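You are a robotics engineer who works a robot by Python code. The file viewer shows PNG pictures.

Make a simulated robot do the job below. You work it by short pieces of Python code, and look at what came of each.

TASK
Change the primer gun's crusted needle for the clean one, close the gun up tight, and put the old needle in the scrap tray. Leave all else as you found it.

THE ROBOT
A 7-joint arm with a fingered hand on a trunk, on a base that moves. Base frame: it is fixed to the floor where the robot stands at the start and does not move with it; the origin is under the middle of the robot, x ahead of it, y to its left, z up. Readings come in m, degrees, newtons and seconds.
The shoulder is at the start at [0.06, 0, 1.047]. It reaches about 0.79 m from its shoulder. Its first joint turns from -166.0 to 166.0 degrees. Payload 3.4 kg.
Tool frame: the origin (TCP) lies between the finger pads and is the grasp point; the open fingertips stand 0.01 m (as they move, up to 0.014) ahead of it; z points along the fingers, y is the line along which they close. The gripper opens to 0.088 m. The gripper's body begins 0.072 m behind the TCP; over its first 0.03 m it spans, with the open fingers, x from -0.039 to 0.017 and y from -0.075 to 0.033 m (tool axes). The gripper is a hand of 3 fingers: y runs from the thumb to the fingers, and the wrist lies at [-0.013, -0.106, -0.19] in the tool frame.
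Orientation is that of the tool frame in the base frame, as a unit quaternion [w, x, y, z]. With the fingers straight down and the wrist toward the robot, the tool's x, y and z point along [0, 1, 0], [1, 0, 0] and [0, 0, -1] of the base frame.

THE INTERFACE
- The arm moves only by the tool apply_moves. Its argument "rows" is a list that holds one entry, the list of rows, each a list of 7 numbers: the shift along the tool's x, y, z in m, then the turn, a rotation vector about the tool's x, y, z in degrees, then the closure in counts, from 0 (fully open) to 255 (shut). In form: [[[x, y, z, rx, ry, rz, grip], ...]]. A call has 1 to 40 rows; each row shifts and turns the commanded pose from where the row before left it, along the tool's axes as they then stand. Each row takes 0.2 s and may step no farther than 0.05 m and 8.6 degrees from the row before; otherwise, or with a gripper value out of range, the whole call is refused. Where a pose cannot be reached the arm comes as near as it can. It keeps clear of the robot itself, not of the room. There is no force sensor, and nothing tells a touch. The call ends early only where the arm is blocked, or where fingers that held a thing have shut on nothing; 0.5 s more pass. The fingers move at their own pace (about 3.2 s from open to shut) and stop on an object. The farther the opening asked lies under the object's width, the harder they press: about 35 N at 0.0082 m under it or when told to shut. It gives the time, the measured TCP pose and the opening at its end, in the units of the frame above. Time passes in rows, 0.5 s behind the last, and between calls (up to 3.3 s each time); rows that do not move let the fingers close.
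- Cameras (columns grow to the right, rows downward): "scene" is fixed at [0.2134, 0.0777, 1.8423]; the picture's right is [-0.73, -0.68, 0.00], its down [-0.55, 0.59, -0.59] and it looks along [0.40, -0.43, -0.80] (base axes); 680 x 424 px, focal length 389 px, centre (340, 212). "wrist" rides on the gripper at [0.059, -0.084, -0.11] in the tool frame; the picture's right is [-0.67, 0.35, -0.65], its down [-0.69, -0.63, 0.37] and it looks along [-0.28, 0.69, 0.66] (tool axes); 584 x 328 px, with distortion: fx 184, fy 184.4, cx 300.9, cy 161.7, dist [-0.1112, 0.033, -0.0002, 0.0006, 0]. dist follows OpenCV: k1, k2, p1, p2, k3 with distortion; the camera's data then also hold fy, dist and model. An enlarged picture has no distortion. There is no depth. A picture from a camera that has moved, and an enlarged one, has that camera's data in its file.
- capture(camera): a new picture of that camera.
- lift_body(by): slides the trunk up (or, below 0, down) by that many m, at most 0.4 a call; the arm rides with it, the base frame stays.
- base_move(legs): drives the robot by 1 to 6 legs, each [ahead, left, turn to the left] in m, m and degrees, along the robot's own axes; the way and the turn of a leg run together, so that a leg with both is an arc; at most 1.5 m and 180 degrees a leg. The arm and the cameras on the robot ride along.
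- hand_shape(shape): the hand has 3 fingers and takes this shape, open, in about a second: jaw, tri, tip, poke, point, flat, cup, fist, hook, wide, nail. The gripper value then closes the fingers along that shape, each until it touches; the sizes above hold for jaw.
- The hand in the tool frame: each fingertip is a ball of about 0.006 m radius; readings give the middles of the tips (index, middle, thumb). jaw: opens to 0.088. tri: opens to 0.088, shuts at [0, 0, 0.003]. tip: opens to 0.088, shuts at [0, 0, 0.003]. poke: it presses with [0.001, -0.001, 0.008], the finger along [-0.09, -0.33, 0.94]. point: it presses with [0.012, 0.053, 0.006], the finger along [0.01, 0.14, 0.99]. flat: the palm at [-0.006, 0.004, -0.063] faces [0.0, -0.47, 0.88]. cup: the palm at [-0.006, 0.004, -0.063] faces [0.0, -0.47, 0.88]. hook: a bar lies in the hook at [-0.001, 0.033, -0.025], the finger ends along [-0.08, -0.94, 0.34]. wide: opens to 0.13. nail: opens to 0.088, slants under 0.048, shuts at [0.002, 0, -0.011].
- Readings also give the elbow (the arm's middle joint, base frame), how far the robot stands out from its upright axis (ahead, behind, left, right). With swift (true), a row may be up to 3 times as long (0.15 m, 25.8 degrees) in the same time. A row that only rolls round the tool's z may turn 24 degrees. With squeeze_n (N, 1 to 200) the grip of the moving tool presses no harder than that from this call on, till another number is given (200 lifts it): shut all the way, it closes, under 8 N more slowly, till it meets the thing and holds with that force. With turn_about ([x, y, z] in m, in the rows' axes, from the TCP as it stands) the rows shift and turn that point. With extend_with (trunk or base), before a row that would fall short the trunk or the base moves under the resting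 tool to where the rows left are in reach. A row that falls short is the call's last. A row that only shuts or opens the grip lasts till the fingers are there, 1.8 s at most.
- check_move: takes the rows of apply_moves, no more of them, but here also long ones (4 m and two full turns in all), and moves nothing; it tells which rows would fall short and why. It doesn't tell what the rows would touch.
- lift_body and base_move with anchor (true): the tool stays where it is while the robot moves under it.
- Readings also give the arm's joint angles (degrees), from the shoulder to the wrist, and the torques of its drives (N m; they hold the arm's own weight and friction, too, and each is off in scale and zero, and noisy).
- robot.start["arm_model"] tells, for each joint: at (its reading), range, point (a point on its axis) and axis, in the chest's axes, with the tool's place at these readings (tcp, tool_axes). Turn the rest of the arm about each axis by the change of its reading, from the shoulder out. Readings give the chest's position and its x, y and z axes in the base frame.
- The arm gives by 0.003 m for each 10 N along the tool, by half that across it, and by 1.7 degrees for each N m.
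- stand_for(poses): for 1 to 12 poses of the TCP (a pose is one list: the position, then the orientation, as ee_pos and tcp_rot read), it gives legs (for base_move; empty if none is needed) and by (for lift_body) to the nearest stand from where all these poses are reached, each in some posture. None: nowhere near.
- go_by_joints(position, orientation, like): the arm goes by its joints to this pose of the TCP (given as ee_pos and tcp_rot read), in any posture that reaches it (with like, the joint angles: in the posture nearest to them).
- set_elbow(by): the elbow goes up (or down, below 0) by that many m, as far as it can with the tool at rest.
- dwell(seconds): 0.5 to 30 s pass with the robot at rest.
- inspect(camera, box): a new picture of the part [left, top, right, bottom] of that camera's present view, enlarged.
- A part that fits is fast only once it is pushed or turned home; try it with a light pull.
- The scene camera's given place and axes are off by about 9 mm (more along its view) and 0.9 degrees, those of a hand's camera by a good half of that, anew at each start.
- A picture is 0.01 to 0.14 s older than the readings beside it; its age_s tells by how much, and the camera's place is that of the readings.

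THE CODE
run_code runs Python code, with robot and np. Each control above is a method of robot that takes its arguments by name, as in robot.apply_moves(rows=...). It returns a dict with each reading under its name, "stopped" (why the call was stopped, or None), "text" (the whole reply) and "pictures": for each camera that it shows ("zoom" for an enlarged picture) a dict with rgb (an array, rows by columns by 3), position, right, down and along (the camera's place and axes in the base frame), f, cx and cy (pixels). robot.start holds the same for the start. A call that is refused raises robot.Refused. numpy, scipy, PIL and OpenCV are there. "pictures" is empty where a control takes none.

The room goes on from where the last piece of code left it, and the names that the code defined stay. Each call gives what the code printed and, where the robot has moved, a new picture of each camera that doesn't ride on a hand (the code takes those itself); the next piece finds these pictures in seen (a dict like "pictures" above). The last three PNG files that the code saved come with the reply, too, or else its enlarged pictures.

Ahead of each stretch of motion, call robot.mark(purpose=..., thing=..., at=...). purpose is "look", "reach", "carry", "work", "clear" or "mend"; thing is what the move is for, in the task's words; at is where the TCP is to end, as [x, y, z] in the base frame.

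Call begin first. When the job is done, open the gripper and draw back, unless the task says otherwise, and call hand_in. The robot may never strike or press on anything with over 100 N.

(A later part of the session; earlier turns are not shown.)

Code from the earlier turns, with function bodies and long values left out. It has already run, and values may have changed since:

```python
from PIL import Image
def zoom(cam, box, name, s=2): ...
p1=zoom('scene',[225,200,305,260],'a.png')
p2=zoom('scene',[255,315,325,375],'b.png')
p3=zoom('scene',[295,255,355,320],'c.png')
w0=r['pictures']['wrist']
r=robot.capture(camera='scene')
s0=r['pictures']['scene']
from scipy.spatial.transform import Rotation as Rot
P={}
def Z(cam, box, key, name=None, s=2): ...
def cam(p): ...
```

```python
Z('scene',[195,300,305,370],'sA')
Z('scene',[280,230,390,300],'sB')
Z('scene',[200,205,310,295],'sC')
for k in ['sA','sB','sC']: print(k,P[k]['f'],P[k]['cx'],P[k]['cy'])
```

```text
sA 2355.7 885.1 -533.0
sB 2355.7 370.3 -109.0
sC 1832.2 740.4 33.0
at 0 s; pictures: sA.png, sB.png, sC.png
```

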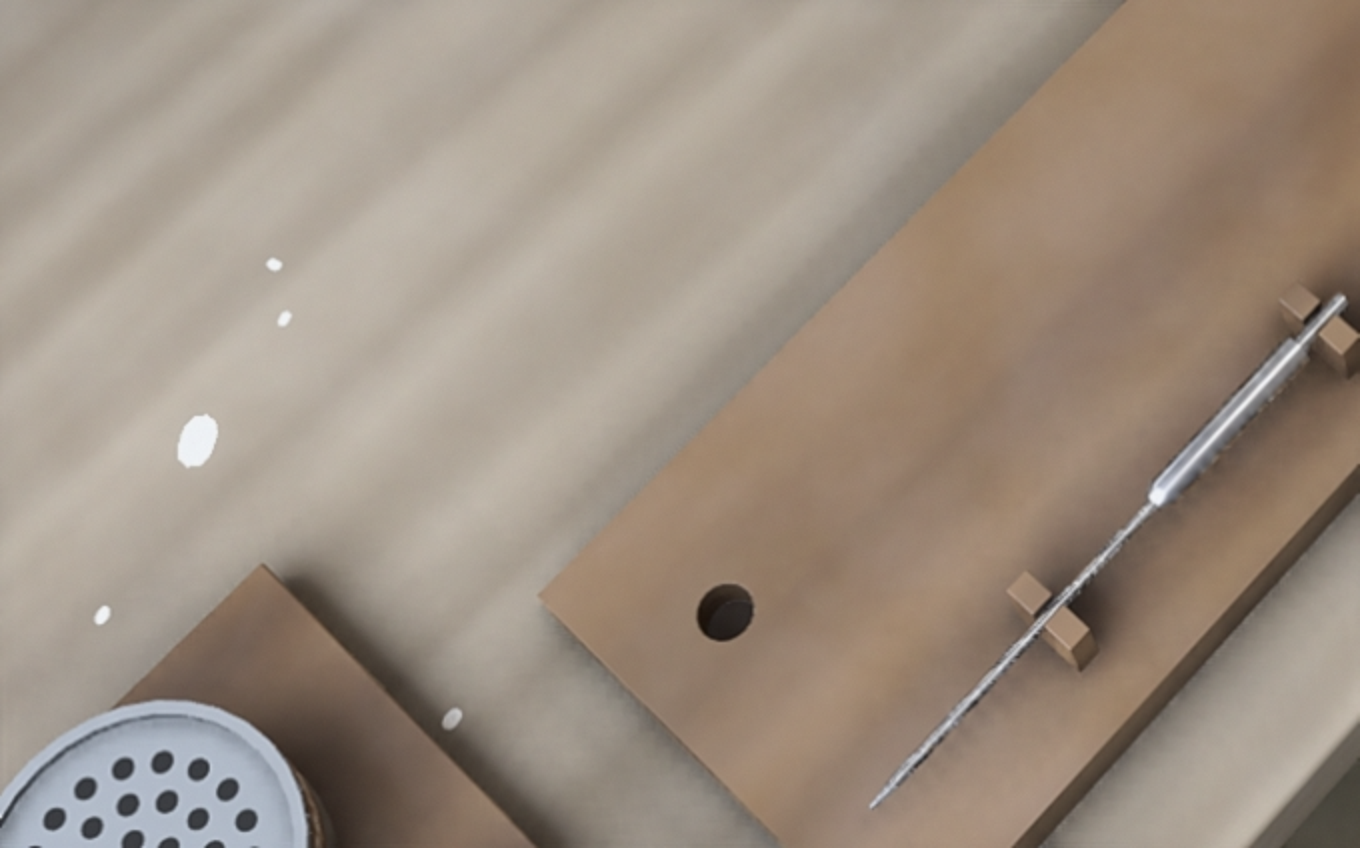

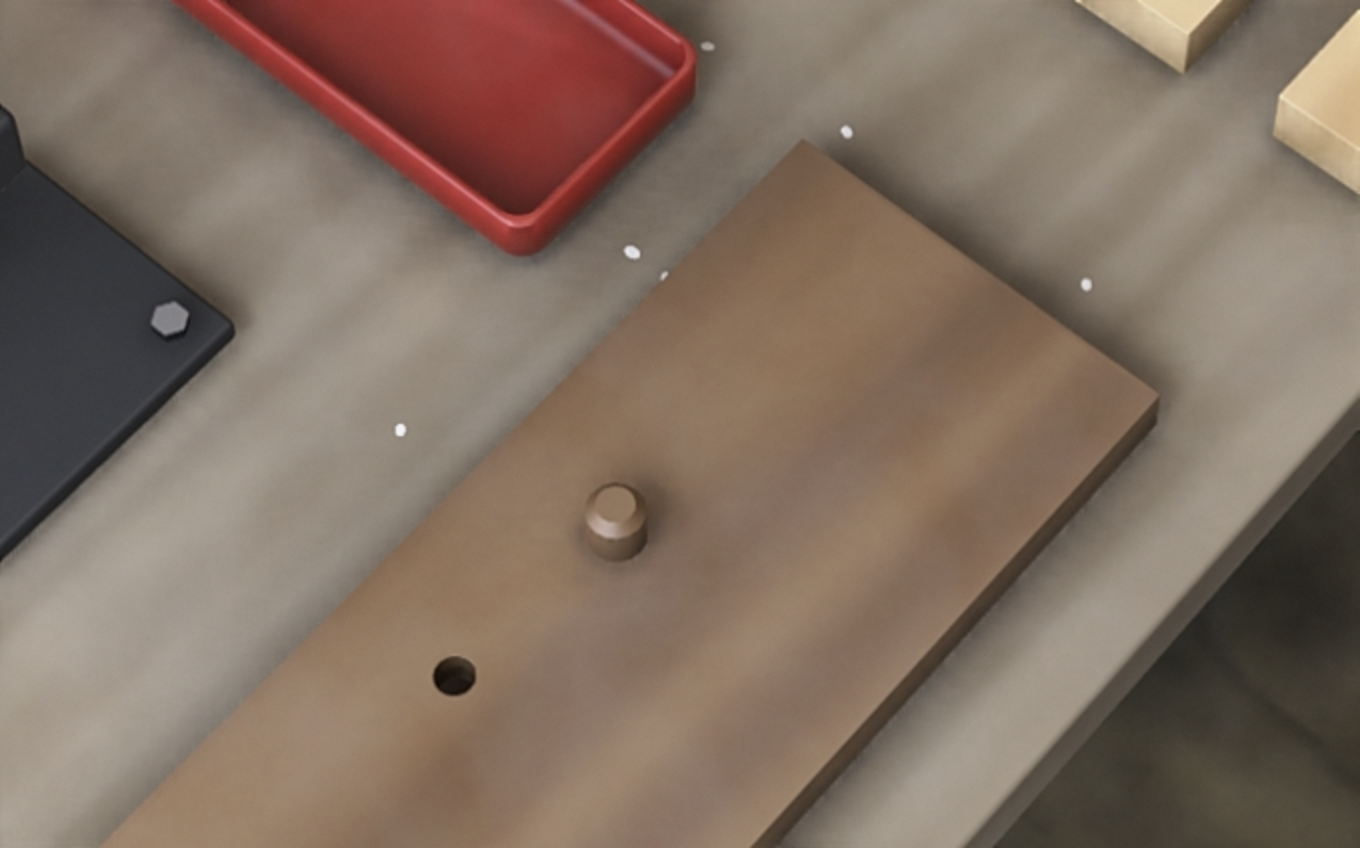

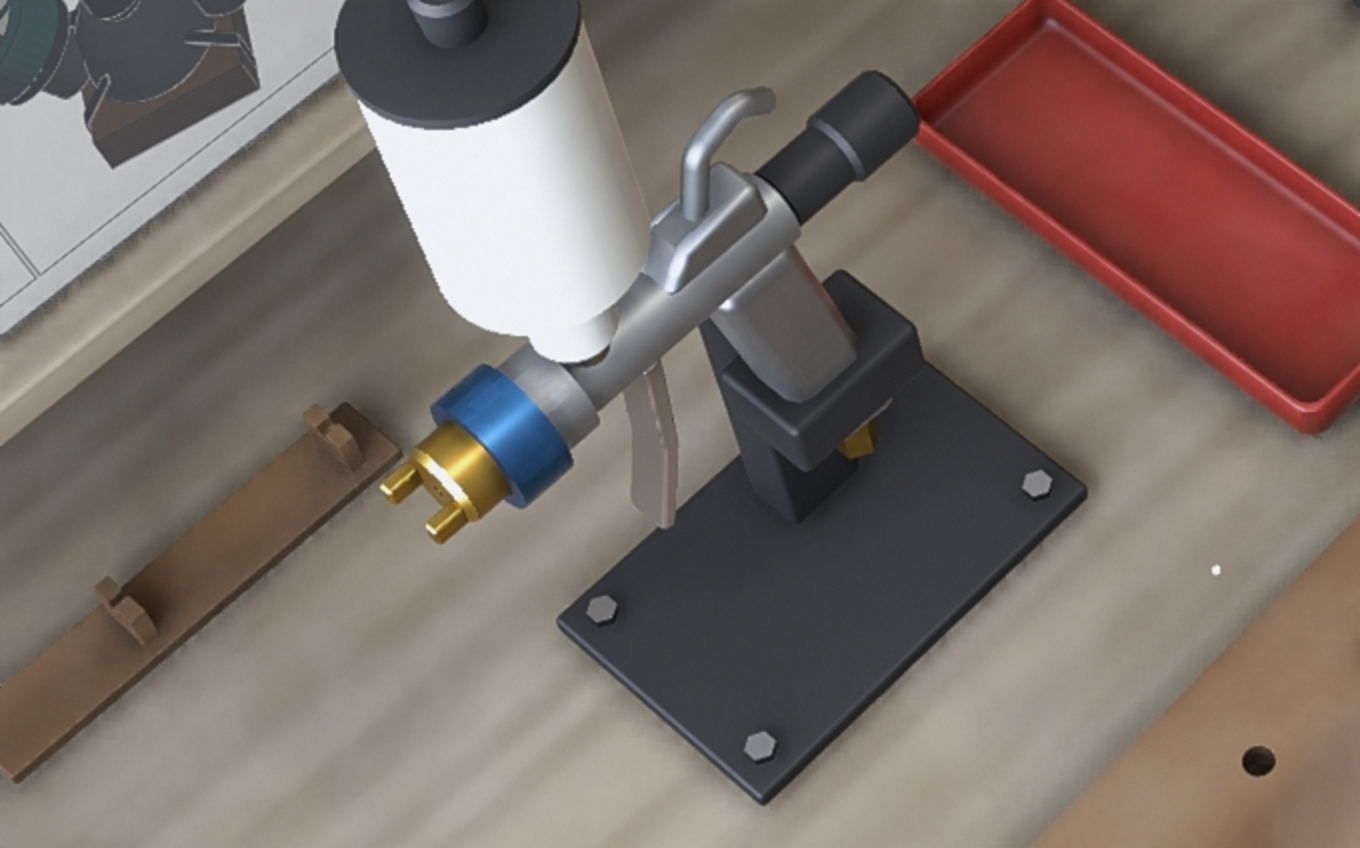

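```python
from scipy.optimize import least_squares
p1['s']=p2['s']=p3['s']=2; p1['cam']=p2['cam']=p3['cam']='scene'
P['sG']=p1;P['sN']=p2;P['sP']=p3
OBS=[]
def add(key,**pts):
    for n,uv in pts.items():
        for o in list(OBS):
            if o[0]==key and o[1]==n: OBS.remove(o)
        OBS.append((key,n,tuple(map(float,uv))))
add('sA',sp1=(274,264),sp2=(285,319),sp3=(197,441),sp4=(102,615),sp5=(452,718),hole1=(725,612),ntip=(871,807),cBL=(539,597),ntail=(1343,297))
add('sB',sp6=(400,430),sp7=(631,252),sp8=(708,46),sp9=(846,131),sp10=(1086,285),hole2=(454,676),peg=(617,503),bolt1=(169,318),cBR=(804,140),cFR=(1159,396))
add('sC',bolt2=(760,745),bolt3=(601,608))
add('sP',pin=(580,705))
add('sG',lid=(181,45))
add('w0gun',sp1=(217,308),sp2=(197,307),sp3=(149,273),sp4=(81,233),bolt2=(396,490),bolt3=(448,444),lid=(741,91))
add('w0needle',sp5=(488,35),hole1=(561,166),ntip=(407,198),ntail=(801,524),cBL=(573,71))
add('w0peg',sp6=(537,224),sp7=(644,342),sp8=(753,385),sp9=(723,450),sp10=(665,571),hole2=(408,222),peg=(512,298),bolt1=(578,116),pin=(245,202),cBR=(717,417),cFR=(612,596))
CAL={'scene':np.zeros(6),'wrist':np.zeros(6)}
def campose(p,cal=None):
    c=(cal or CAL)[p['cam']]
    R=np.array([p['right'],p['down'],p['along']]).T
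    U,_,Vt=np.linalg.svd(R); R=U@Vt
    return np.array(p['position'])+R@c[:3], R@Rot.from_rotvec(c[3:]).as_matrix()
def proj(p,X,cal=None):
    if isinstance(p,str): p=P[p]
    o,R=campose(p,cal); q=(np.asarray(X)-o)@R
    return np.stack([p['f']*q[...,0]/q[...,2]+p['cx'],p['f']*q[...,1]/q[...,2]+p['cy']],-1)*p['s']
def ray(p,uv,cal=None):
    if isinstance(p,str): p=P[p]
    o,R=campose(p,cal); d=R@np.array([(uv[0]/p['s']-p['cx'])/p['f'],(uv[1]/p['s']-p['cy'])/p['f'],1]); return o,d/np.linalg.norm(d)
def tri(lst,cal=None):
    A=np.zeros((3,3));b=np.zeros(3);rs=[ray(k,uv,cal) for k,uv in lst]
    for o,d in rs:
        M=np.eye(3)-np.outer(d,d);A+=M;b+=M@o
    X=np.linalg.solve(A,b)
    return X,[round(1000*np.linalg.norm(np.cross(X-o,d)),2) for o,d in rs]
def onz(p,uv,z):
    o,d=ray(p,uv); return o+d*(z-o[2])/d[2]
np.set_printoptions(precision=4,suppress=True,linewidth=160)
names=sorted({o[1] for o in OBS})
for n in names: print(n,*tri([(k,uv) for k,m,uv in OBS if m==n]))
def BA(verbose=True):
    global PT
    names=[n for n in sorted({o[1] for o in OBS}) if len({tuple(P[k]['position']) for k,m,uv in OBS if m==n})>1]
    X0=np.array([tri([(k,uv) for k,m,uv in OBS if m==n])[0] for n in names]); ix={n:i for i,n in enumerate(names)}
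    ob=[o for o in OBS if o[1] in ix]
    keys=sorted({o[0] for o in ob}); grp={k:([ix[o[1]] for o in ob if o[0]==k],np.array([o[2] for o in ob if o[0]==k])) for k in keys}
    sp=[ix[n] for n in names if n.startswith('sp')]
    def f(x):
        cal={'scene':x[:6],'wrist':x[6:12]};X=x[12:].reshape(-1,3)
        r=[((proj(k,X[i],cal)-uv)/1.2).ravel() for k,(i,uv) in grp.items()]
        r+=[x[:3]/0.007,x[3:6]/np.radians(.6),x[6:9]/0.004,x[9:12]/np.radians(.35),(X[sp,2]-X[sp,2].mean())/0.0003]
        return np.concatenate(r)
    s=least_squares(f,np.r_[CAL['scene'],CAL['wrist'],X0.ravel()],x_scale=0.01,loss='soft_l1',f_scale=2)
    CAL['scene']=s.x[:6];CAL['wrist']=s.x[6:12];PT={n:s.x[12:].reshape(-1,3)[i] for n,i in ix.items()}
    sd=np.sqrt(np.diag(np.linalg.inv(s.jac.T@s.jac)))
    print('cal',CAL,'sd',sd[:12],'cost',s.cost,len(s.fun)-len(s.x))
    if verbose:
        for n in names: print(n,PT[n],sd[12+3*ix[n]:15+3*ix[n]],[(k,round(float(np.linalg.norm(proj(k,PT[n])-uv)),1)) for k,m,uv in ob if m==n])
BA()
```

```text
bolt1 [ 0.733  -0.2667  0.792 ] [np.float64(1.21), np.float64(1.21)]
bolt2 [ 0.7289 -0.144   0.7894] [np.float64(1.53), np.float64(1.53)]
bolt3 [ 0.8041 -0.1407  0.7875] [np.float64(1.05), np.float64(1.05)]
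cBL [0.6331 0.0255 0.7895] [np.float64(2.52), np.float64(2.52)]
cBR [ 0.6451 -0.4108  0.8031] [np.float64(0.44), np.float64(0.44)]
cFR [ 0.528  -0.4138  0.8074] [np.float64(0.56), np.float64(0.56)]
hole1 [ 0.6004 -0.0001  0.789 ] [np.float64(2.18), np.float64(2.18)]
hole2 [ 0.6074 -0.2443  0.7971] [np.float64(1.46), np.float64(1.46)]
lid [ 0.7681 -0.1483  1.1389] [np.float64(0.64), np.float64(0.64)]
ntail [ 0.5463 -0.1387  0.8066] [np.float64(2.24), np.float64(2.24)]
ntip [0.5415 0.0059 0.8018] [np.float64(2.25), np.float64(2.25)]
peg [ 0.6044 -0.2985  0.8128] [np.float64(0.75), np.float64(0.75)]
pin [ 0.5526 -0.1938  0.8045] [np.float64(1.69), np.float64(1.69)]
sp1 [0.7442 0.0192 0.7754] [np.float64(2.03), np.float64(2.03)]
sp10 [ 0.5678 -0.4341  0.7903] [np.float64(0.63), np.float64(0.63)]
sp2 [0.732  0.0252 0.7749] [np.float64(2.16), np.float64(2.16)]
sp3 [0.7234 0.0562 0.7748] [np.float64(2.04), np.float64(2.04)]
sp4 [0.7073 0.0939 0.7738] [np.float64(2.18), np.float64(2.18)]
sp5 [0.6326 0.0545 0.7728] [np.float64(2.18), np.float64(2.18)]
sp6 [ 0.6709 -0.2876  0.7826] [np.float64(1.41), np.float64(1.41)]
sp7 [ 0.6628 -0.3639  0.7847] [np.float64(0.79), np.float64(0.79)]
sp8 [ 0.6903 -0.4224  0.7878] [np.float64(0.45), np.float64(0.45)]
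sp9 [ 0.645  -0.4273  0.7884] [np.float64(0.41), np.float64(0.41)]
cal {'scene': array([-0.002 ,  0.0038,  0.0001,  0.0054, -0.0048,  0.0005]), 'wrist': array([ 0.0013,  0.0004, -0.0001, -0.0036, -0.0034,  0.0001])} sd [0.0052 0.0047 0.0066 0.0051 0.0049 0.0051 0.0037 0.0038 0.0038 0.0053 0.0046 0.0043] cost 5.0725216592064735 33
bolt1 [ 0.7519 -0.2699  0.7689] [0.0107 0.006  0.0124] [('sB', 0.2), ('w0peg', 0.4)]
bolt2 [ 0.7453 -0.1435  0.7696] [0.0105 0.0054 0.0124] [('sC', 0.0), ('w0gun', 0.0)]
bolt3 [ 0.8225 -0.1403  0.7677] [0.0118 0.0056 0.0127] [('sC', 0.3), ('w0gun', 0.8)]
cBL [0.6442 0.0297 0.7741] [0.009  0.0055 0.012 ] [('sA', 1.0), ('w0needle', 1.6)]
cBR [ 0.6648 -0.4205  0.7752] [0.0096 0.0073 0.0123] [('sB', 0.0), ('w0peg', 0.0)]
cFR [ 0.5452 -0.4251  0.7759] [0.008  0.0071 0.0122] [('sB', 0.1), ('w0peg', 0.2)]
hole1 [0.6111 0.0035 0.7736] [0.0085 0.0053 0.0119] [('sA', 0.2), ('w0needle', 0.3)]
hole2 [ 0.6227 -0.2468  0.7742] [0.0087 0.0054 0.012 ] [('sB', 0.0), ('w0peg', 0.0)]
lid [ 0.7805 -0.1476  1.1314] [0.0099 0.005  0.0071] [('sG', 0.1), ('w0gun', 0.4)]
ntail [ 0.5578 -0.1379  0.7877] [0.0077 0.0048 0.0115] [('sA', 0.7), ('w0needle', 1.0)]
ntip [0.5506 0.0096 0.7875] [0.0077 0.0052 0.0115] [('sA', 0.5), ('w0needle', 0.7)]
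peg [ 0.6206 -0.3033  0.7889] [0.0087 0.0058 0.0118] [('sB', 0.6), ('w0peg', 1.2)]
pin [ 0.5654 -0.1946  0.7836] [0.0079 0.005  0.0117] [('sP', 0.3), ('w0peg', 0.5)]
sp1 [0.7584 0.0233 0.7584] [0.0107 0.0058 0.0125] [('sA', 0.1), ('w0gun', 0.3)]
sp10 [ 0.5865 -0.446   0.7584] [0.0085 0.0075 0.0125] [('sB', 0.2), ('w0peg', 0.4)]
sp2 [0.7456 0.0295 0.7584] [0.0105 0.0058 0.0125] [('sA', 0.2), ('w0gun', 0.5)]
sp3 [0.7367 0.0609 0.7584] [0.0104 0.006  0.0125] [('sA', 0.2), ('w0gun', 0.5)]
sp4 [0.7196 0.0991 0.7584] [0.0102 0.0062 0.0125] [('sA', 0.1), ('w0gun', 0.4)]
sp5 [0.6432 0.059  0.7583] [0.009  0.0057 0.0125] [('sA', 0.4), ('w0needle', 0.8)]
sp6 [ 0.6886 -0.2916  0.7584] [0.0098 0.006  0.0125] [('sB', 0.4), ('w0peg', 0.8)]
sp7 [ 0.6818 -0.3711  0.7583] [0.0098 0.0068 0.0125] [('sB', 0.3), ('w0peg', 0.6)]
sp8 [ 0.712  -0.4329  0.7584] [0.0103 0.0076 0.0125] [('sB', 0.2), ('w0peg', 0.6)]
sp9 [ 0.6656 -0.4383  0.7584] [0.0097 0.0075 0.0125] [('sB', 0.2), ('w0peg', 0.3)]
at 0 s; pictures: none, as the robot has not moved
```

```python
Z('wrist',[250,62,300,112],'w0g2')
Z('wrist',[250,130,350,275],'w0hand')
Z('scene',[435,228,535,305],'s0hand')
r0=robot.start
R0=Rot.from_quat(np.roll(r0['tcp_rot'],-1)).as_matrix()
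tips=np.array(r0['ee_pos'])+np.array(r0['fingertips'])@R0.T
print(proj('w0hand',tips),proj('s0hand',tips))
```

```text
[[620.1525 114.7188]
 [659.6999 151.8167]
 [432.3138 554.3334]] [[349.3927 377.7677]
 [387.1743 315.7598]
 [944.5269 752.0738]]
at 0 s; pictures: w0g2.png, w0hand.png, s0hand.png
```

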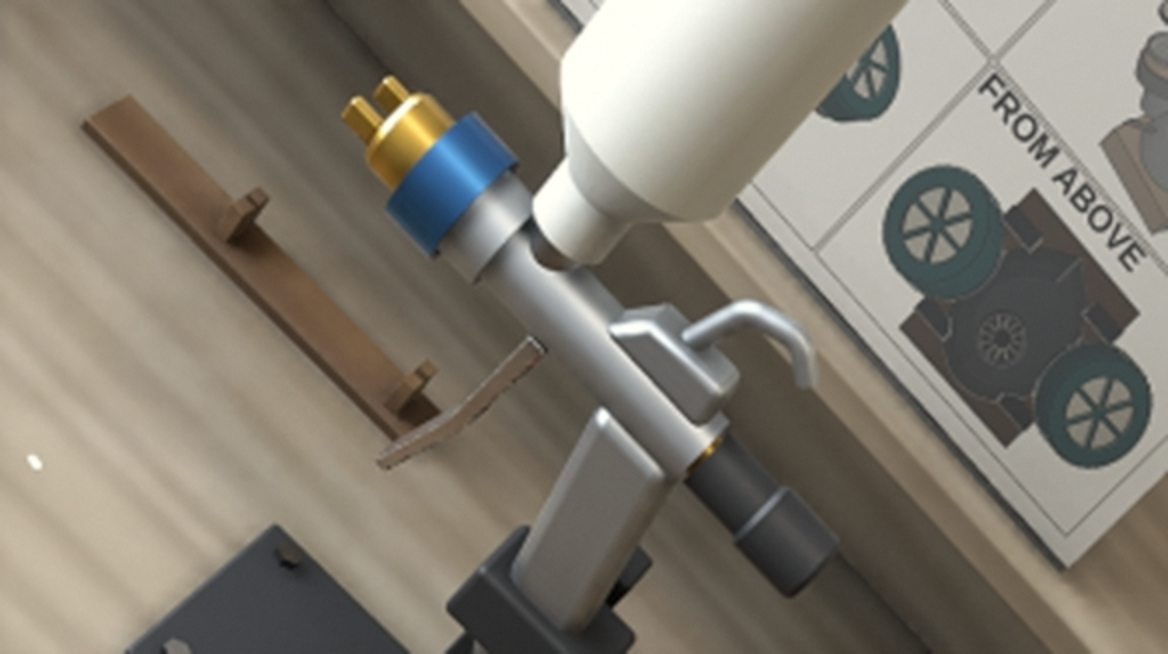

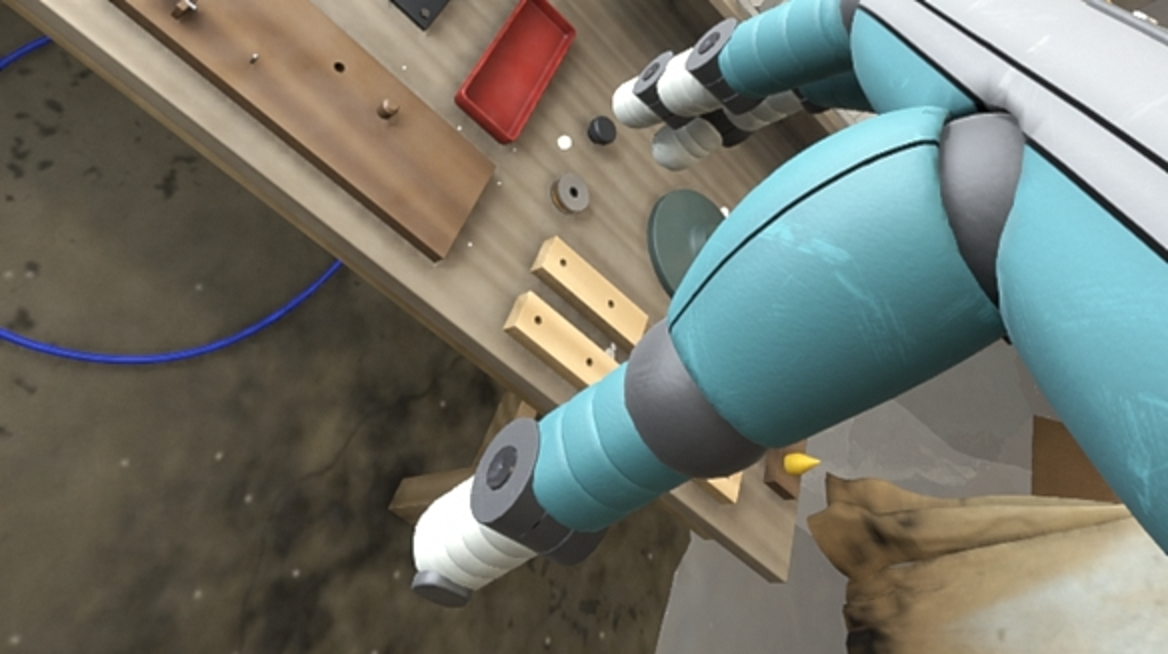

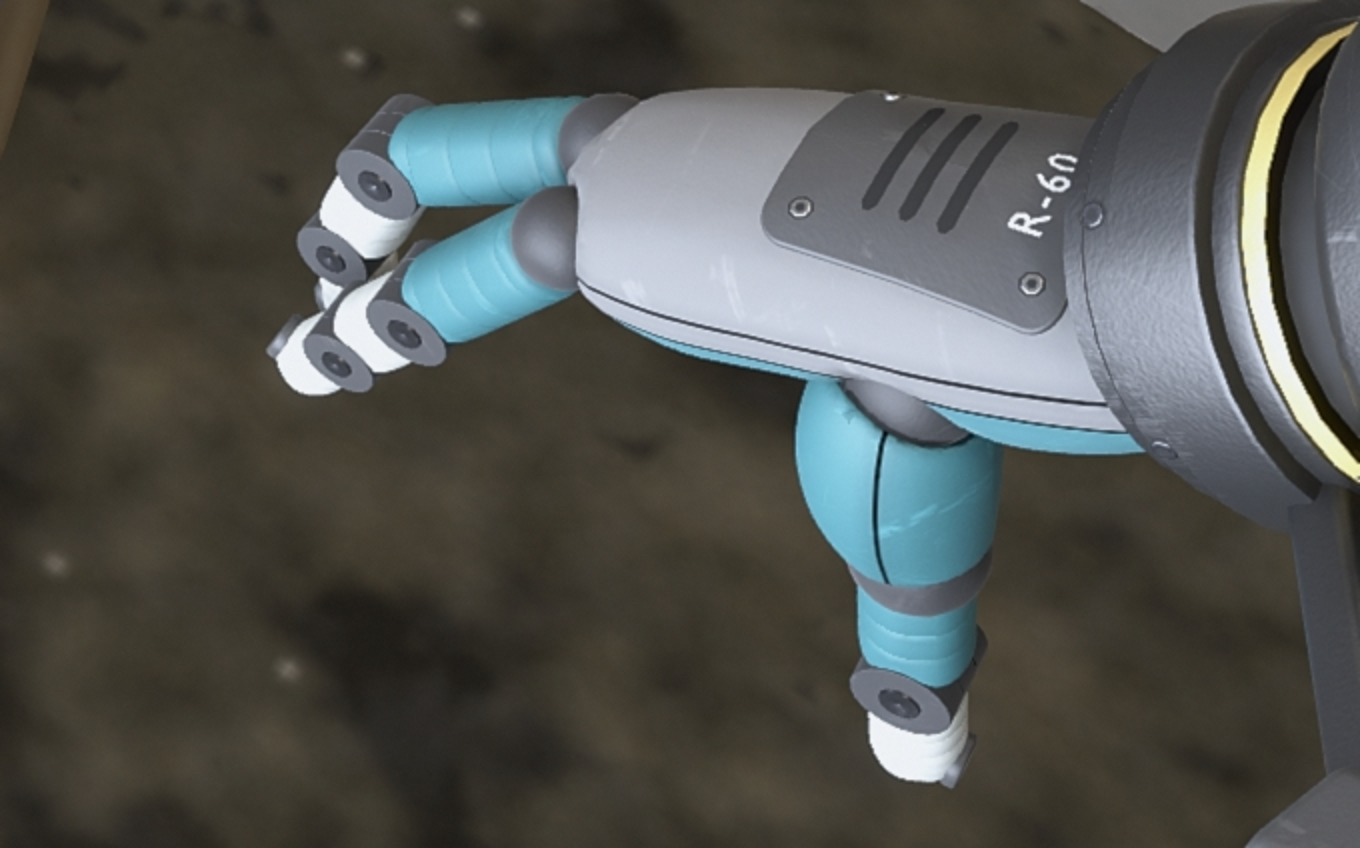

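```python
FIX=[('s0hand',tips[0],(313,358),0.001),('s0hand',tips[2],(912,738),0.001),('w0hand',tips[0],(636,103),0.001),('w0hand',tips[1],(676,146),0.001),('w0hand',tips[2],(453,549),0.001)]
def BA(verbose=True):
    global PT
    names=[n for n in sorted({o[1] for o in OBS}) if len({tuple(P[k]['position']) for k,m,uv in OBS if m==n})>1]
    X0=np.array([tri([(k,uv) for k,m,uv in OBS if m==n])[0] for n in names]); ix={n:i for i,n in enumerate(names)}
    ob=[o for o in OBS if o[1] in ix]
    keys=sorted({o[0] for o in ob}); grp={k:([ix[o[1]] for o in ob if o[0]==k],np.array([o[2] for o in ob if o[0]==k])) for k in keys}
    sp=[ix[n] for n in names if n.startswith('sp')]
    def f(x):
        cal={'scene':x[:6],'wrist':x[6:12]};X=x[12:].reshape(-1,3)
        r=[((proj(k,X[i],cal)-uv)/1.2).ravel() for k,(i,uv) in grp.items()]
        r+=[x[:3]/0.007,x[3:6]/np.radians(.6),x[6:9]/0.004,x[9:12]/np.radians(.35),(X[sp,2]-X[sp,2].mean())/0.0003]
        for k,Xf,uv,sg in FIX:
            r.append((proj(k,Xf,cal)-uv)/(sg*P[k]['f']*P[k]['s']/np.linalg.norm(Xf-P[k]['position'])))
        return np.concatenate(r)
    s=least_squares(f,np.r_[CAL['scene'],CAL['wrist'],X0.ravel()],x_scale=0.01,loss='soft_l1',f_scale=2)
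    CAL['scene']=s.x[:6];CAL['wrist']=s.x[6:12];PT={n:s.x[12:].reshape(-1,3)[i] for n,i in ix.items()}
    sd=np.sqrt(np.diag(np.linalg.inv(s.jac.T@s.jac)))
    print('cal',CAL,'sd',sd[:12],'cost',s.cost,len(s.fun)-len(s.x))
    if verbose:
        for n in names: print(n,PT[n],sd[12+3*ix[n]:15+3*ix[n]],[(k,round(float(np.linalg.norm(proj(k,PT[n])-uv)),1)) for k,m,uv in ob if m==n])
BA()
zt=PT['sp1'][2]
print('knob end',tri([('sG',(860,221)),('w0g2',(812,568))]))
print('knob step',tri([('sG',(775,298)),('w0g2',(762,515))]))
print('body end',tri([('sG',(680,377)),('w0g2',(700,452))]))
print('nose',tri([('sG',(176,802)),('w0g2',(395,124))]))
s0['s']=2;s0['cam']='scene';P['s0']=s0
print('edge',onz('s0',(935,350),zt),onz('s0',(500,848),zt),onz('sN',(712,848),zt),onz('sB',(1360,400),zt))
print('leg foot',onz('s0',(818,557),0))
print('hose',[onz('s0',uv,0.005) for uv in [(695,640),(706,700),(690,780),(640,835),(590,843),(530,825)]])
print('tray',[onz('s0',uv,zt+0.02) for uv in [(587,408),(673,469),(644,497),(560,433)]])
```

```text
cal {'scene': array([ 0.0064,  0.0059,  0.0053,  0.0029, -0.0078,  0.001 ]), 'wrist': array([-0.0015,  0.0016, -0.0001, -0.0074, -0.0048, -0.0007])} sd [0.0035 0.0034 0.0056 0.0048 0.0048 0.0045 0.0008 0.0011 0.0017 0.0052 0.0042 0.004 ] cost 10.903830550163331 43
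bolt1 [ 0.7447 -0.2702  0.768 ] [0.0079 0.0037 0.0089] [('sB', 0.1), ('w0peg', 0.2)]
bolt2 [ 0.7381 -0.1446  0.7688] [0.0077 0.0033 0.0089] [('sC', 0.1), ('w0gun', 0.2)]
bolt3 [ 0.8153 -0.1414  0.7662] [0.0089 0.0035 0.0093] [('sC', 0.4), ('w0gun', 1.0)]
cBL [0.6372 0.0276 0.774 ] [0.0064 0.0036 0.0084] [('sA', 1.1), ('w0needle', 1.8)]
cBR [ 0.6579 -0.4197  0.7746] [0.007  0.0047 0.0088] [('sB', 0.0), ('w0peg', 0.0)]
cFR [ 0.5387 -0.424   0.7761] [0.0056 0.0045 0.0087] [('sB', 0.2), ('w0peg', 0.3)]
hole1 [0.6041 0.0015 0.7739] [0.0059 0.0034 0.0083] [('sA', 0.0), ('w0needle', 0.1)]
hole2 [ 0.6156 -0.2471  0.7746] [0.0061 0.0031 0.0084] [('sB', 0.1), ('w0peg', 0.3)]
lid [ 0.772  -0.1495  1.1301] [0.0067 0.0028 0.0042] [('sG', 0.6), ('w0gun', 2.6)]
ntail [ 0.5508 -0.1388  0.7889] [0.0052 0.0026 0.0078] [('sA', 0.6), ('w0needle', 0.8)]
ntip [0.5438 0.0075 0.7884] [0.0052 0.0033 0.0078] [('sA', 0.2), ('w0needle', 0.2)]
peg [ 0.6135 -0.3031  0.7892] [0.0061 0.0034 0.0082] [('sB', 0.8), ('w0peg', 1.6)]
pin [ 0.5584 -0.1951  0.7847] [0.0053 0.0026 0.0079] [('sP', 0.4), ('w0peg', 0.8)]
sp1 [0.7513 0.0214 0.7576] [0.0079 0.0039 0.0089] [('sA', 0.1), ('w0gun', 0.3)]
sp10 [ 0.5801 -0.4452  0.7577] [0.0061 0.0049 0.0089] [('sB', 0.3), ('w0peg', 0.5)]
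sp2 [0.7385 0.0276 0.7576] [0.0078 0.0039 0.0089] [('sA', 0.2), ('w0gun', 0.6)]
sp3 [0.7297 0.0588 0.7577] [0.0077 0.0042 0.0089] [('sA', 0.1), ('w0gun', 0.2)]
sp4 [0.7126 0.0969 0.7577] [0.0074 0.0044 0.0089] [('sA', 0.1), ('w0gun', 0.3)]
sp5 [0.6366 0.0568 0.7577] [0.0065 0.0039 0.0089] [('sA', 0.2), ('w0needle', 0.3)]
sp6 [ 0.6817 -0.2917  0.7576] [0.0072 0.0037 0.0089] [('sB', 0.3), ('w0peg', 0.6)]
sp7 [ 0.6749 -0.3707  0.7576] [0.0072 0.0043 0.0089] [('sB', 0.2), ('w0peg', 0.5)]
sp8 [ 0.7049 -0.432   0.7577] [0.0077 0.005  0.0089] [('sB', 0.2), ('w0peg', 0.4)]
sp9 [ 0.6587 -0.4374  0.7577] [0.0071 0.005  0.0089] [('sB', 0.1), ('w0peg', 0.2)]
knob end (array([ 0.7741, -0.2676,  0.9604]), [np.float64(0.1), np.float64(0.1)])
knob step (array([ 0.7734, -0.2451,  0.9595]), [np.float64(0.68), np.float64(0.68)])
body end (array([ 0.7724, -0.2196,  0.9591]), [np.float64(0.12), np.float64(0.12)])
nose (array([ 0.7689, -0.0959,  0.9577]), [np.float64(0.21), np.float64(0.21)])
edge [ 0.5306 -0.9489  0.7576] [0.478  0.1204 0.7576] [ 0.4864 -0.0283  0.7576] [ 0.5057 -0.4673  0.7576]
leg foot [ 0.59   -0.8402  0.    ]
hose [array([ 0.6722, -0.4559,  0.005 ]), array([ 0.5565, -0.3674,  0.005 ]), array([ 0.4667, -0.2154,  0.005 ]), array([ 0.4706, -0.0645,  0.005 ]), array([0.5365, 0.0177, 0.005 ]), array([0.6544, 0.0815, 0.005 ])]
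tray [array([ 0.8902, -0.4091,  0.7776]), array([ 0.6956, -0.4188,  0.7776]), array([ 0.6928, -0.3492,  0.7776]), array([ 0.8844, -0.3421,  0.7776])]
at 0 s; pictures: none, as the robot has not moved
```

```python
Z('wrist',[0,20,260,328],'w0floor')
```

```text
at 0 s; pictures: w0floor.png
```

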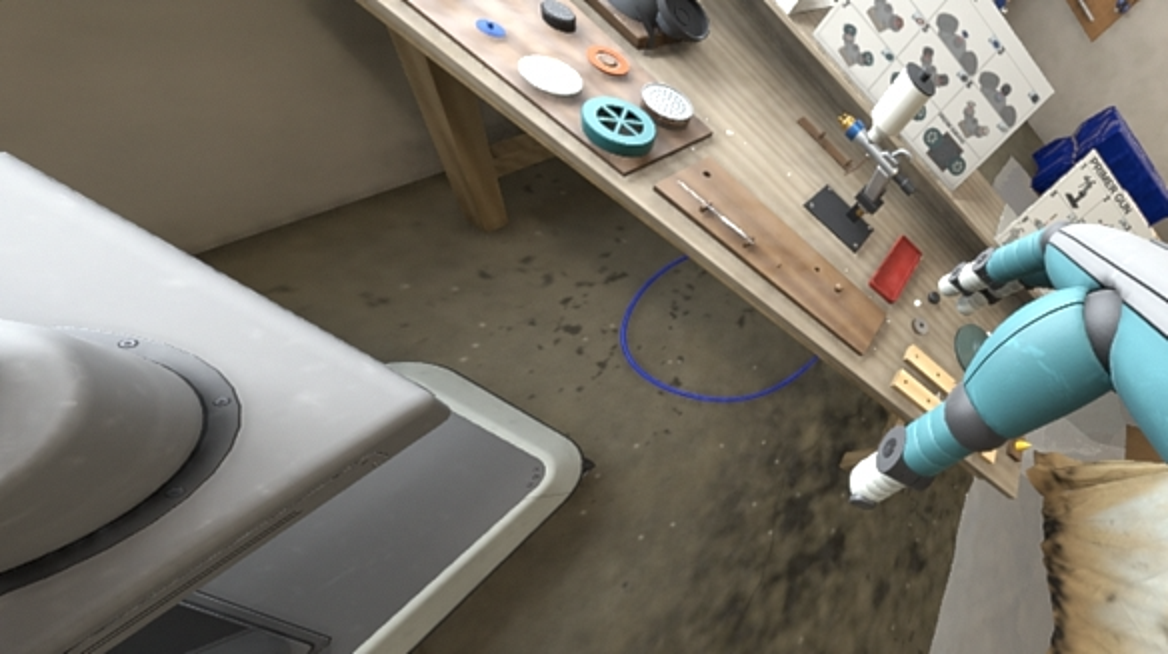

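```python
AM=robot.start['arm_model']
q0=np.radians(AM['at']);pts=np.array(AM['point']);axs=np.array(AM['axis']);axs/=np.linalg.norm(axs,axis=1)[:,None]
rng=np.radians(AM['range']);tcp0=np.array(AM['tcp']);TA=np.array(AM['tool_axes']).T
def rodr(a,t):
    K=np.array([[0,-a[2],a[1]],[a[2],0,-a[0]],[-a[1],a[0],0]]);return np.eye(3)+np.sin(t)*K+(1-np.cos(t))*K@K
def fk(q):
    R=np.eye(3);t=np.zeros(3);Pj=[];Aj=[]
    for i in range(7):
        Pj.append(R@pts[i]+t);Aj.append(R@axs[i])
        Ri=rodr(axs[i],q[i]-q0[i]);t=R@(pts[i]-Ri@pts[i])+t;R=R@Ri
    return R@tcp0+t,R@TA,np.array(Pj),np.array(Aj)
def ik(p,Rt,q,it=60,k=0.05):
    q=q.copy();mid=rng.mean(1);hw=(rng[:,1]-rng[:,0])/2
    for n in range(it):
        x,R,Pj,Aj=fk(q)
        e=np.r_[p-x,0.3*Rot.from_matrix(Rt@R.T).as_rotvec()]
        J=np.r_[np.cross(Aj,x-Pj).T,0.3*Aj.T]
        Ji=J.T@np.linalg.inv(J@J.T+1e-4*np.eye(6))
        dq=Ji@e
        if n<it-5: dq+=(np.eye(7)-Ji@J)@(-k*4*((q-mid)/hw)**3)
        m=np.abs(dq).max()
        if m>0.3:dq*=0.3/m
        q=np.clip(q+dq,rng[:,0],rng[:,1])
    x,R,Pj,Aj=fk(q)
    return q,np.linalg.norm(p-x)+0.3*np.linalg.norm(Rot.from_matrix(Rt@R.T).as_rotvec()),Pj
def unit(v): v=np.array(v,float);return v/np.linalg.norm(v)
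UP=np.array([0,0,1.])
ax=unit([-0.04,1,0]); 
def Raxial(phi,a=None):
    a=ax if a is None else a
    side=unit(np.cross(a,UP));up=np.cross(side,a)
    u=np.cos(np.radians(phi))*up+np.sin(np.radians(phi))*side
    y=-u;return np.array([np.cross(y,a),y,a]).T
def Rdown(yaw):
    y=np.array([np.cos(np.radians(yaw)),np.sin(np.radians(yaw)),0]);z=-UP
    return np.array([np.cross(y,z),y,z]).T
K=np.array([0.774,-0.259,0.959])
seq=[('k%d'%f,K,Raxial(f)) for f in (-60,0,45,70,0,-60,-90,-120,-140,-90)]+[('peg',[0.6135,-0.303,0.815],Rdown(20)),('pin',[0.558,-0.195,0.79],Rdown(10)),('ins',[0.774,-0.24,0.959],Rdown(2)),('ins0',[0.78,-0.38,0.959],Rdown(2)),('tray',[0.83,-0.38,0.78],Rdown(92)),('need',[0.55,-0.115,0.789],Rdown(3))]
def test(bx,by,hd,hz):
    Rb=rodr(UP,np.radians(hd));o=np.array([bx,by,hz]);q=q0.copy();print('base',bx,by,hd,hz)
    for n,p,R in seq:
        q,e,Pj=ik(Rb.T@(np.array(p)-o),Rb.T@R,q)
        print('  ',n,np.degrees(q).round(),round(e,4),'elbow',(Rb@Pj[3]+o).round(2))
test(0.25,-0.58,0,1.047);test(0.27,-0.6,3,1.047);test(0.24,-0.62,35,1.047)
print('thing right',onz('s0',(1340,740),0),onz('s0',(1340,740),0.3))
print('sheet corner',tri([('s0',(524,357)),('w0gun',(818,449))]),tri([('s0',(416,174)),('w0gun',(1123,152))]), tri([('s0',(598,299)),('w0gun',(945,596))]))
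```

```text
base 0.25 -0.58 0 1.047
   k-60 [-17.  37.   2. 107. 124.  47. -35.] 0.0 elbow [ 0.49 -0.52  1.23]
   k0 [-6. 44. 13. 82. 54. 55. 70.] 0.0 elbow [ 0.51 -0.55  1.21]
   k45 [ -5.  67.  22.  46.  42.  89. 120.] 0.0 elbow [ 0.56 -0.55  1.12]
   k70 [-12.  92.  28.   4.  47. 111. 153.] 0.0126 elbow [ 0.56 -0.51  1.01]
   k0 [-164.   69.   53.    2.   69.   44.  172.] 2.0153 elbow [ 0.06 -0.54  1.12]
   k-60 [-164.  118.   46.    2.   61.   86.  172.] 2.0573 elbow [ 0.09 -0.54  0.9 ]
   k-90 [-164.  105.  116.    2.  129.   93.  172.] 1.1912 elbow [ 0.06 -0.54  0.99]
   k-120 [-164.   71.   71.    2.   83.   43.  172.] 1.7582 elbow [ 0.06 -0.54  1.12]
   k-140 [-164.  118.   72.    2.   83.   95.  172.] 1.6204 elbow [ 0.09 -0.55  0.92]
   k-90 [-164.   80.  114.    2.  124.   63.  172.] 1.4003 elbow [ 0.06 -0.54  1.11]
   peg [-164.   63.  117.    2.  126.   56.  172.] 1.7313 elbow [ 0.09 -0.55  1.18]
   pin [-164.   85.  125.    2.  134.   77.  172.] 1.4348 elbow [ 0.06 -0.54  1.09]
   ins [-164.   68.  121.    2.  129.   65.  172.] 1.7421 elbow [ 0.08 -0.54  1.16]
   ins0 [-164.   46.  102.    2.  109.   49.  172.] 1.9524 elbow [ 0.13 -0.56  1.23]
   tray [-164.   71.  114.    2.  120.   57.  172.] 1.8748 elbow [ 0.07 -0.54  1.14]
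   need [-164.   53.  117.    2.  123.   54.  172.] 1.7986 elbow [ 0.11 -0.55  1.22]
base 0.27 -0.6 3 1.047
   k-60 [-22.  35.  -3. 111. 129.  49. -37.] 0.0 elbow [ 0.49 -0.52  1.24]
   k0 [-7. 41. 12. 87. 58. 53. 69.] 0.0 elbow [ 0.52 -0.56  1.22]
   k45 [ -3.  62.  22.  55.  44.  84. 117.] 0.0 elbow [ 0.57 -0.56  1.14]
   k70 [ -5.  78.  27.  32.  46. 101. 144.] 0.0 elbow [ 0.59 -0.55  1.07]
   k0 [ 5. 44. 29. 87. 45. 47. 74.] 0.0 elbow [ 0.53 -0.59  1.22]
   k-60 [ 40.  79.  76. 111.  10. -12.  23.] 0.0 elbow [ 0.56 -0.72  1.09]
   k-90 [ 30.  68.  57. 110. -50. -40.  69.] 0.0 elbow [ 0.57 -0.68  1.13]
   k-120 [ 19.  70.  44. 100. -63. -65.  59.] 0.0 elbow [ 0.58 -0.64  1.11]
   k-140 [ 15.  75.  41.  90. -73. -75.  50.] 0.0 elbow [ 0.59 -0.63  1.09]
   k-90 [ 24.  61.  50. 110. -49. -46.  76.] 0.0 elbow [ 0.56 -0.66  1.15]
   peg [-65.  26. -15. 129.  70. -15. -38.] 0.0 elbow [ 0.39 -0.47  1.27]
   pin [-43.  45.  29. 107.  92. -49. -53.] 0.0 elbow [ 0.46 -0.44  1.21]
   ins [  -6.   51.   60.   77.   99.  -65. -100.] 0.0 elbow [ 0.54 -0.53  1.2 ]
   ins0 [  29.   41.   73.  103.   98.  -55. -102.] 0.0 elbow [ 0.51 -0.64  1.24]
   tray [  13.  106.  109.   43.   99.  -74. -172.] 0.4303 elbow [ 0.59 -0.61  0.99]
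   need [-45.  64.  42.  80.  92. -68. -61.] 0.0 elbow [ 0.48 -0.4   1.14]
base 0.24 -0.62 35 1.047
   k-60 [-110.  -79. -106.  101.   12.   -4.   23.] 0.0 elbow [ 0.52 -0.7   1.09]
   k0 [-124.  -68. -114.   74.   -8.   47.  104.] 0.0 elbow [ 0.53 -0.64  1.13]
   k45 [-148.  -84. -106.   21.   -9.   95.  136.] 0.0436 elbow [ 0.55 -0.54  1.06]
   k70 [-147.  -84.  -99.   21.   -5.  102.  155.] 0.1164 elbow [ 0.55 -0.54  1.07]
   k0 [-124.  -68. -114.   74.   -8.   47.  104.] 0.0 elbow [ 0.53 -0.64  1.13]
   k-60 [-111.  -76. -108.  101.  -24.   -4.   61.] 0.0 elbow [ 0.52 -0.7   1.1 ]
   k-90 [-116.  -75. -119.  100.  -61.  -31.   75.] 0.0 elbow [ 0.53 -0.68  1.1 ]
   k-120 [-121.  -82. -124.   90.  -78.  -51.   63.] 0.0 elbow [ 0.54 -0.66  1.06]
   k-140 [-128.  -84. -129.   78.  -87.  -65.   57.] 0.0137 elbow [ 0.55 -0.64  1.05]
   k-90 [-116.  -75. -119.  100.  -61.  -31.   75.] 0.0 elbow [ 0.53 -0.68  1.1 ]
   peg [-130.  -58. -113.  124.   62.  -56.  -76.] 0.0 elbow [ 0.52 -0.61  1.17]
   pin [-159.  -71. -115.  106.   66.  -74.  -64.] 0.0 elbow [ 0.53 -0.5   1.12]
   ins [-149.  -66. -102.   68.   81.  -75. -107.] 0.0 elbow [ 0.53 -0.54  1.14]
   ins0 [-118.  -56. -100.   94.   89.  -63. -109.] 0.0 elbow [ 0.5  -0.65  1.19]
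   tray [-128.  -84.  -73.   50.  110.  -70. -172.] 0.5704 elbow [ 0.55 -0.63  1.08]
   need [-164.  -84. -107.   82.   62.  -86.  -68.] 0.1335 elbow [ 0.53 -0.47  1.06]
thing right [-0.5417 -1.2736  0.    ] [-0.4192 -1.0531  0.3   ]
sheet corner (array([ 0.9282, -0.3367,  0.9418]), [np.float64(1.1), np.float64(1.1)]) (array([ 1.0776, -0.3302,  1.2   ]), [np.float64(0.28), np.float64(0.28)]) (array([ 0.9384, -0.5007,  0.9389]), [np.float64(0.16), np.float64(0.16)])
at 0 s; pictures: none, as the robot has not moved
```

```python
def quat(R): return np.roll(Rot.from_matrix(R).as_quat(),1)
def pose7(p,R): return [float(v) for v in np.r_[p,quat(R)]]
print(robot.stand_for(poses=[pose7(p,R) for n,p,R in seq if n in('k45','k-120','peg','pin','ins','ins0','tray','need')])['text'])
print(robot.check_move(rows=[[[0,0.1,0.05,0,0,20,0]]]))
def path_ik(base,way,q,k=0.01):
    bx,by,hd,hz=base;Rb=rodr(UP,np.radians(hd));o=np.array([bx,by,hz]);out=[];tot=0;mm=1e9
    x,R,_,_=fk(q);pc=Rb@x+o;Rc=Rb@R
    for n,p,Rt in way:
        p=np.array(p,float);rv=Rot.from_matrix(Rt@Rc.T).as_rotvec();N=int(max(np.linalg.norm(p-pc)/0.05,np.linalg.norm(rv)/0.17))+1;em=0
        for i in range(1,N+1):
            qn,e,Pj=ik(Rb.T@(pc+(p-pc)*i/N-o),Rb.T@Rot.from_rotvec(rv*i/N).as_matrix()@Rc,q,it=8,k=k);tot+=np.abs(qn-q).sum();q=qn;em=max(em,e)
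            mm=min(mm,np.degrees(np.minimum(q-rng[:,0],rng[:,1]-q).min()))
        out.append((n,np.degrees(q).round(),round(em,4),(Rb@Pj[3]+o).round(2)));pc=p;Rc=Rt
    return out,tot,mm
way=[('k30',K,Raxial(30)),('k-50',K,Raxial(-50)),('k-130',K,Raxial(-130)),('peg',[0.6135,-0.303,0.815],Rdown(0)),('spr',K,Raxial(-90)),('pin',[0.558,-0.195,0.79],Rdown(0)),('ins',[0.774,-0.24,0.959],Rdown(2)),('ins0',[0.78,-0.38,0.959],Rdown(2)),('tray',[0.74,-0.38,0.785],rodr(np.array([1.,0,0]),np.radians(35))@Rdown(-88)),('need',[0.55,-0.115,0.789],Rdown(3)),('ins0',[0.78,-0.38,0.959],Rdown(2))]
res={}
for b in [(0.21,-0.4,0),(0.23,-0.5,0),(0.26,-0.56,0),(0.29,-0.62,0),(0.29,-0.72,0)]:
    for hz in (0.95,1.047):
        out,tot,mm=path_ik((*b,hz),way,q0.copy(),k=0.03);res[b,hz]=out
        print(b,hz,round(tot,1),round(mm,1),max(o[2] for o in out))
for o in res[(0.26,-0.56,0),1.047]:print(o)
for o in res[(0.26,-0.56,0),0.95]:print(o)
```

```text
legs: [[0.375, -0.6, 0.0], [0.0, 0.0, 15.0]]
by: 0.0
{'stopped': None, 'text': 'every row is in reach\nfingertips at the last pose, as now bent (base frame): [[0.396, -0.306, 1.21], [0.392, -0.32, 1.209], [0.301, -0.277, 1.211]]', 'every row is in reach': '', 'fingertips at the last pose, as now bent (base frame)': [[0.396, -0.306, 1.21], [0.392, -0.32, 1.209], [0.301, -0.277, 1.211]], 'pictures': {}}
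(0.21, -0.4, 0) 0.95 52.6 0.0 0.0438
(0.21, -0.4, 0) 1.047 63.9 0.0 0.0455
(0.23, -0.5, 0) 0.95 59.7 0.0 0.0059
(0.23, -0.5, 0) 1.047 57.3 0.0 0.0795
(0.26, -0.56, 0) 0.95 59.3 0.0 0.2361
(0.26, -0.56, 0) 1.047 55.0 0.0 0.132
(0.29, -0.62, 0) 0.95 57.5 0.0 0.309
(0.29, -0.62, 0) 1.047 55.9 0.0 0.2086
(0.29, -0.72, 0) 0.95 64.2 0.0 1.8763
(0.29, -0.72, 0) 1.047 66.3 0.0 1.8826
('k30', array([-19.,  53., -11.,  67.,  66.,  87.,  94.]), np.float64(0.0), array([ 0.54, -0.49,  1.18]))
('k-50', array([ -8.,  34.,   9., 109., 111.,  42., -21.]), np.float64(0.0), array([ 0.49, -0.53,  1.24]))
('k-130', array([   1.,   62.,   20.,   96.,  124.,   85., -114.]), np.float64(0.0), array([ 0.57, -0.55,  1.14]))
('peg', array([-102.,   38.,  -51.,  129.,  150.,   -7.,  -88.]), np.float64(0.132), array([ 0.31, -0.38,  1.24]))
('spr', array([-41.,  48., -27., 110., 149.,  79., -60.]), np.float64(0.0), array([ 0.49, -0.43,  1.2 ]))
('pin', array([-96.,  43., -30., 111., 140., -25., -69.]), np.float64(0.0), array([ 0.32, -0.36,  1.22]))
('ins', array([ -35.,   32.,    9.,   84.,  138.,  -42., -114.]), np.float64(0.0), array([ 0.46, -0.46,  1.25]))
('ins0', array([  -6.,   18.,   21.,  105.,  136.,  -29., -124.]), np.float64(0.0), array([ 0.43, -0.54,  1.28]))
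('tray', array([ 11.,  53.,  42.,  96., 133., -50., -40.]), np.float64(0.0), array([ 0.54, -0.58,  1.18]))
('need', array([-41.,  60.,  44.,  91.,  89., -66., -56.]), np.float64(0.0), array([ 0.48, -0.39,  1.16]))
('ins0', array([  24.,   28.,   59.,  105.,  113.,  -40., -111.]), np.float64(0.0), array([ 0.46, -0.59,  1.27]))
('k30', array([-21.,  45., -14.,  62.,  66.,  94., 104.]), np.float64(0.0), array([ 0.52, -0.49,  1.11]))
('k-50', array([-16.,  20.,   0., 108.,  98.,  42.,   1.]), np.float64(0.0), array([ 0.44, -0.53,  1.18]))
('k-130', array([  -7.,   43.,   10.,  104.,  133.,   85., -103.]), np.float64(0.0), array([ 0.52, -0.53,  1.12]))
('peg', array([  8.,  15.,  64., 129., 108., -45., -73.]), np.float64(0.2361), array([ 0.41, -0.54,  1.2 ]))
('spr', array([ 19.,  34.,  40., 114., 129.,  48., -77.]), np.float64(0.0001), array([ 0.49, -0.59,  1.15]))
('pin', array([-99.,  27., -33., 112., 145., -37., -83.]), np.float64(0.048), array([ 0.32, -0.42,  1.17]))
('ins', array([ -40.,   27.,    2.,   72.,  151.,  -54., -129.]), np.float64(0.0), array([ 0.43, -0.46,  1.17]))
('ins0', array([ -12.,   11.,   14.,   95.,  155.,  -42., -143.]), np.float64(0.0), array([ 0.4 , -0.53,  1.2 ]))
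('tray', array([ 11.,  38.,  43.,  96., 148., -58., -49.]), np.float64(0.0), array([ 0.5 , -0.57,  1.14]))
('need', array([-35.,  49.,  54.,  93.,  97., -72., -66.]), np.float64(0.0), array([ 0.48, -0.42,  1.11]))
('ins0', array([  36.,   31.,   80.,   95.,  119.,  -57., -123.]), np.float64(0.0), array([ 0.45, -0.61,  1.17]))
at 0 s; pictures: scene
```

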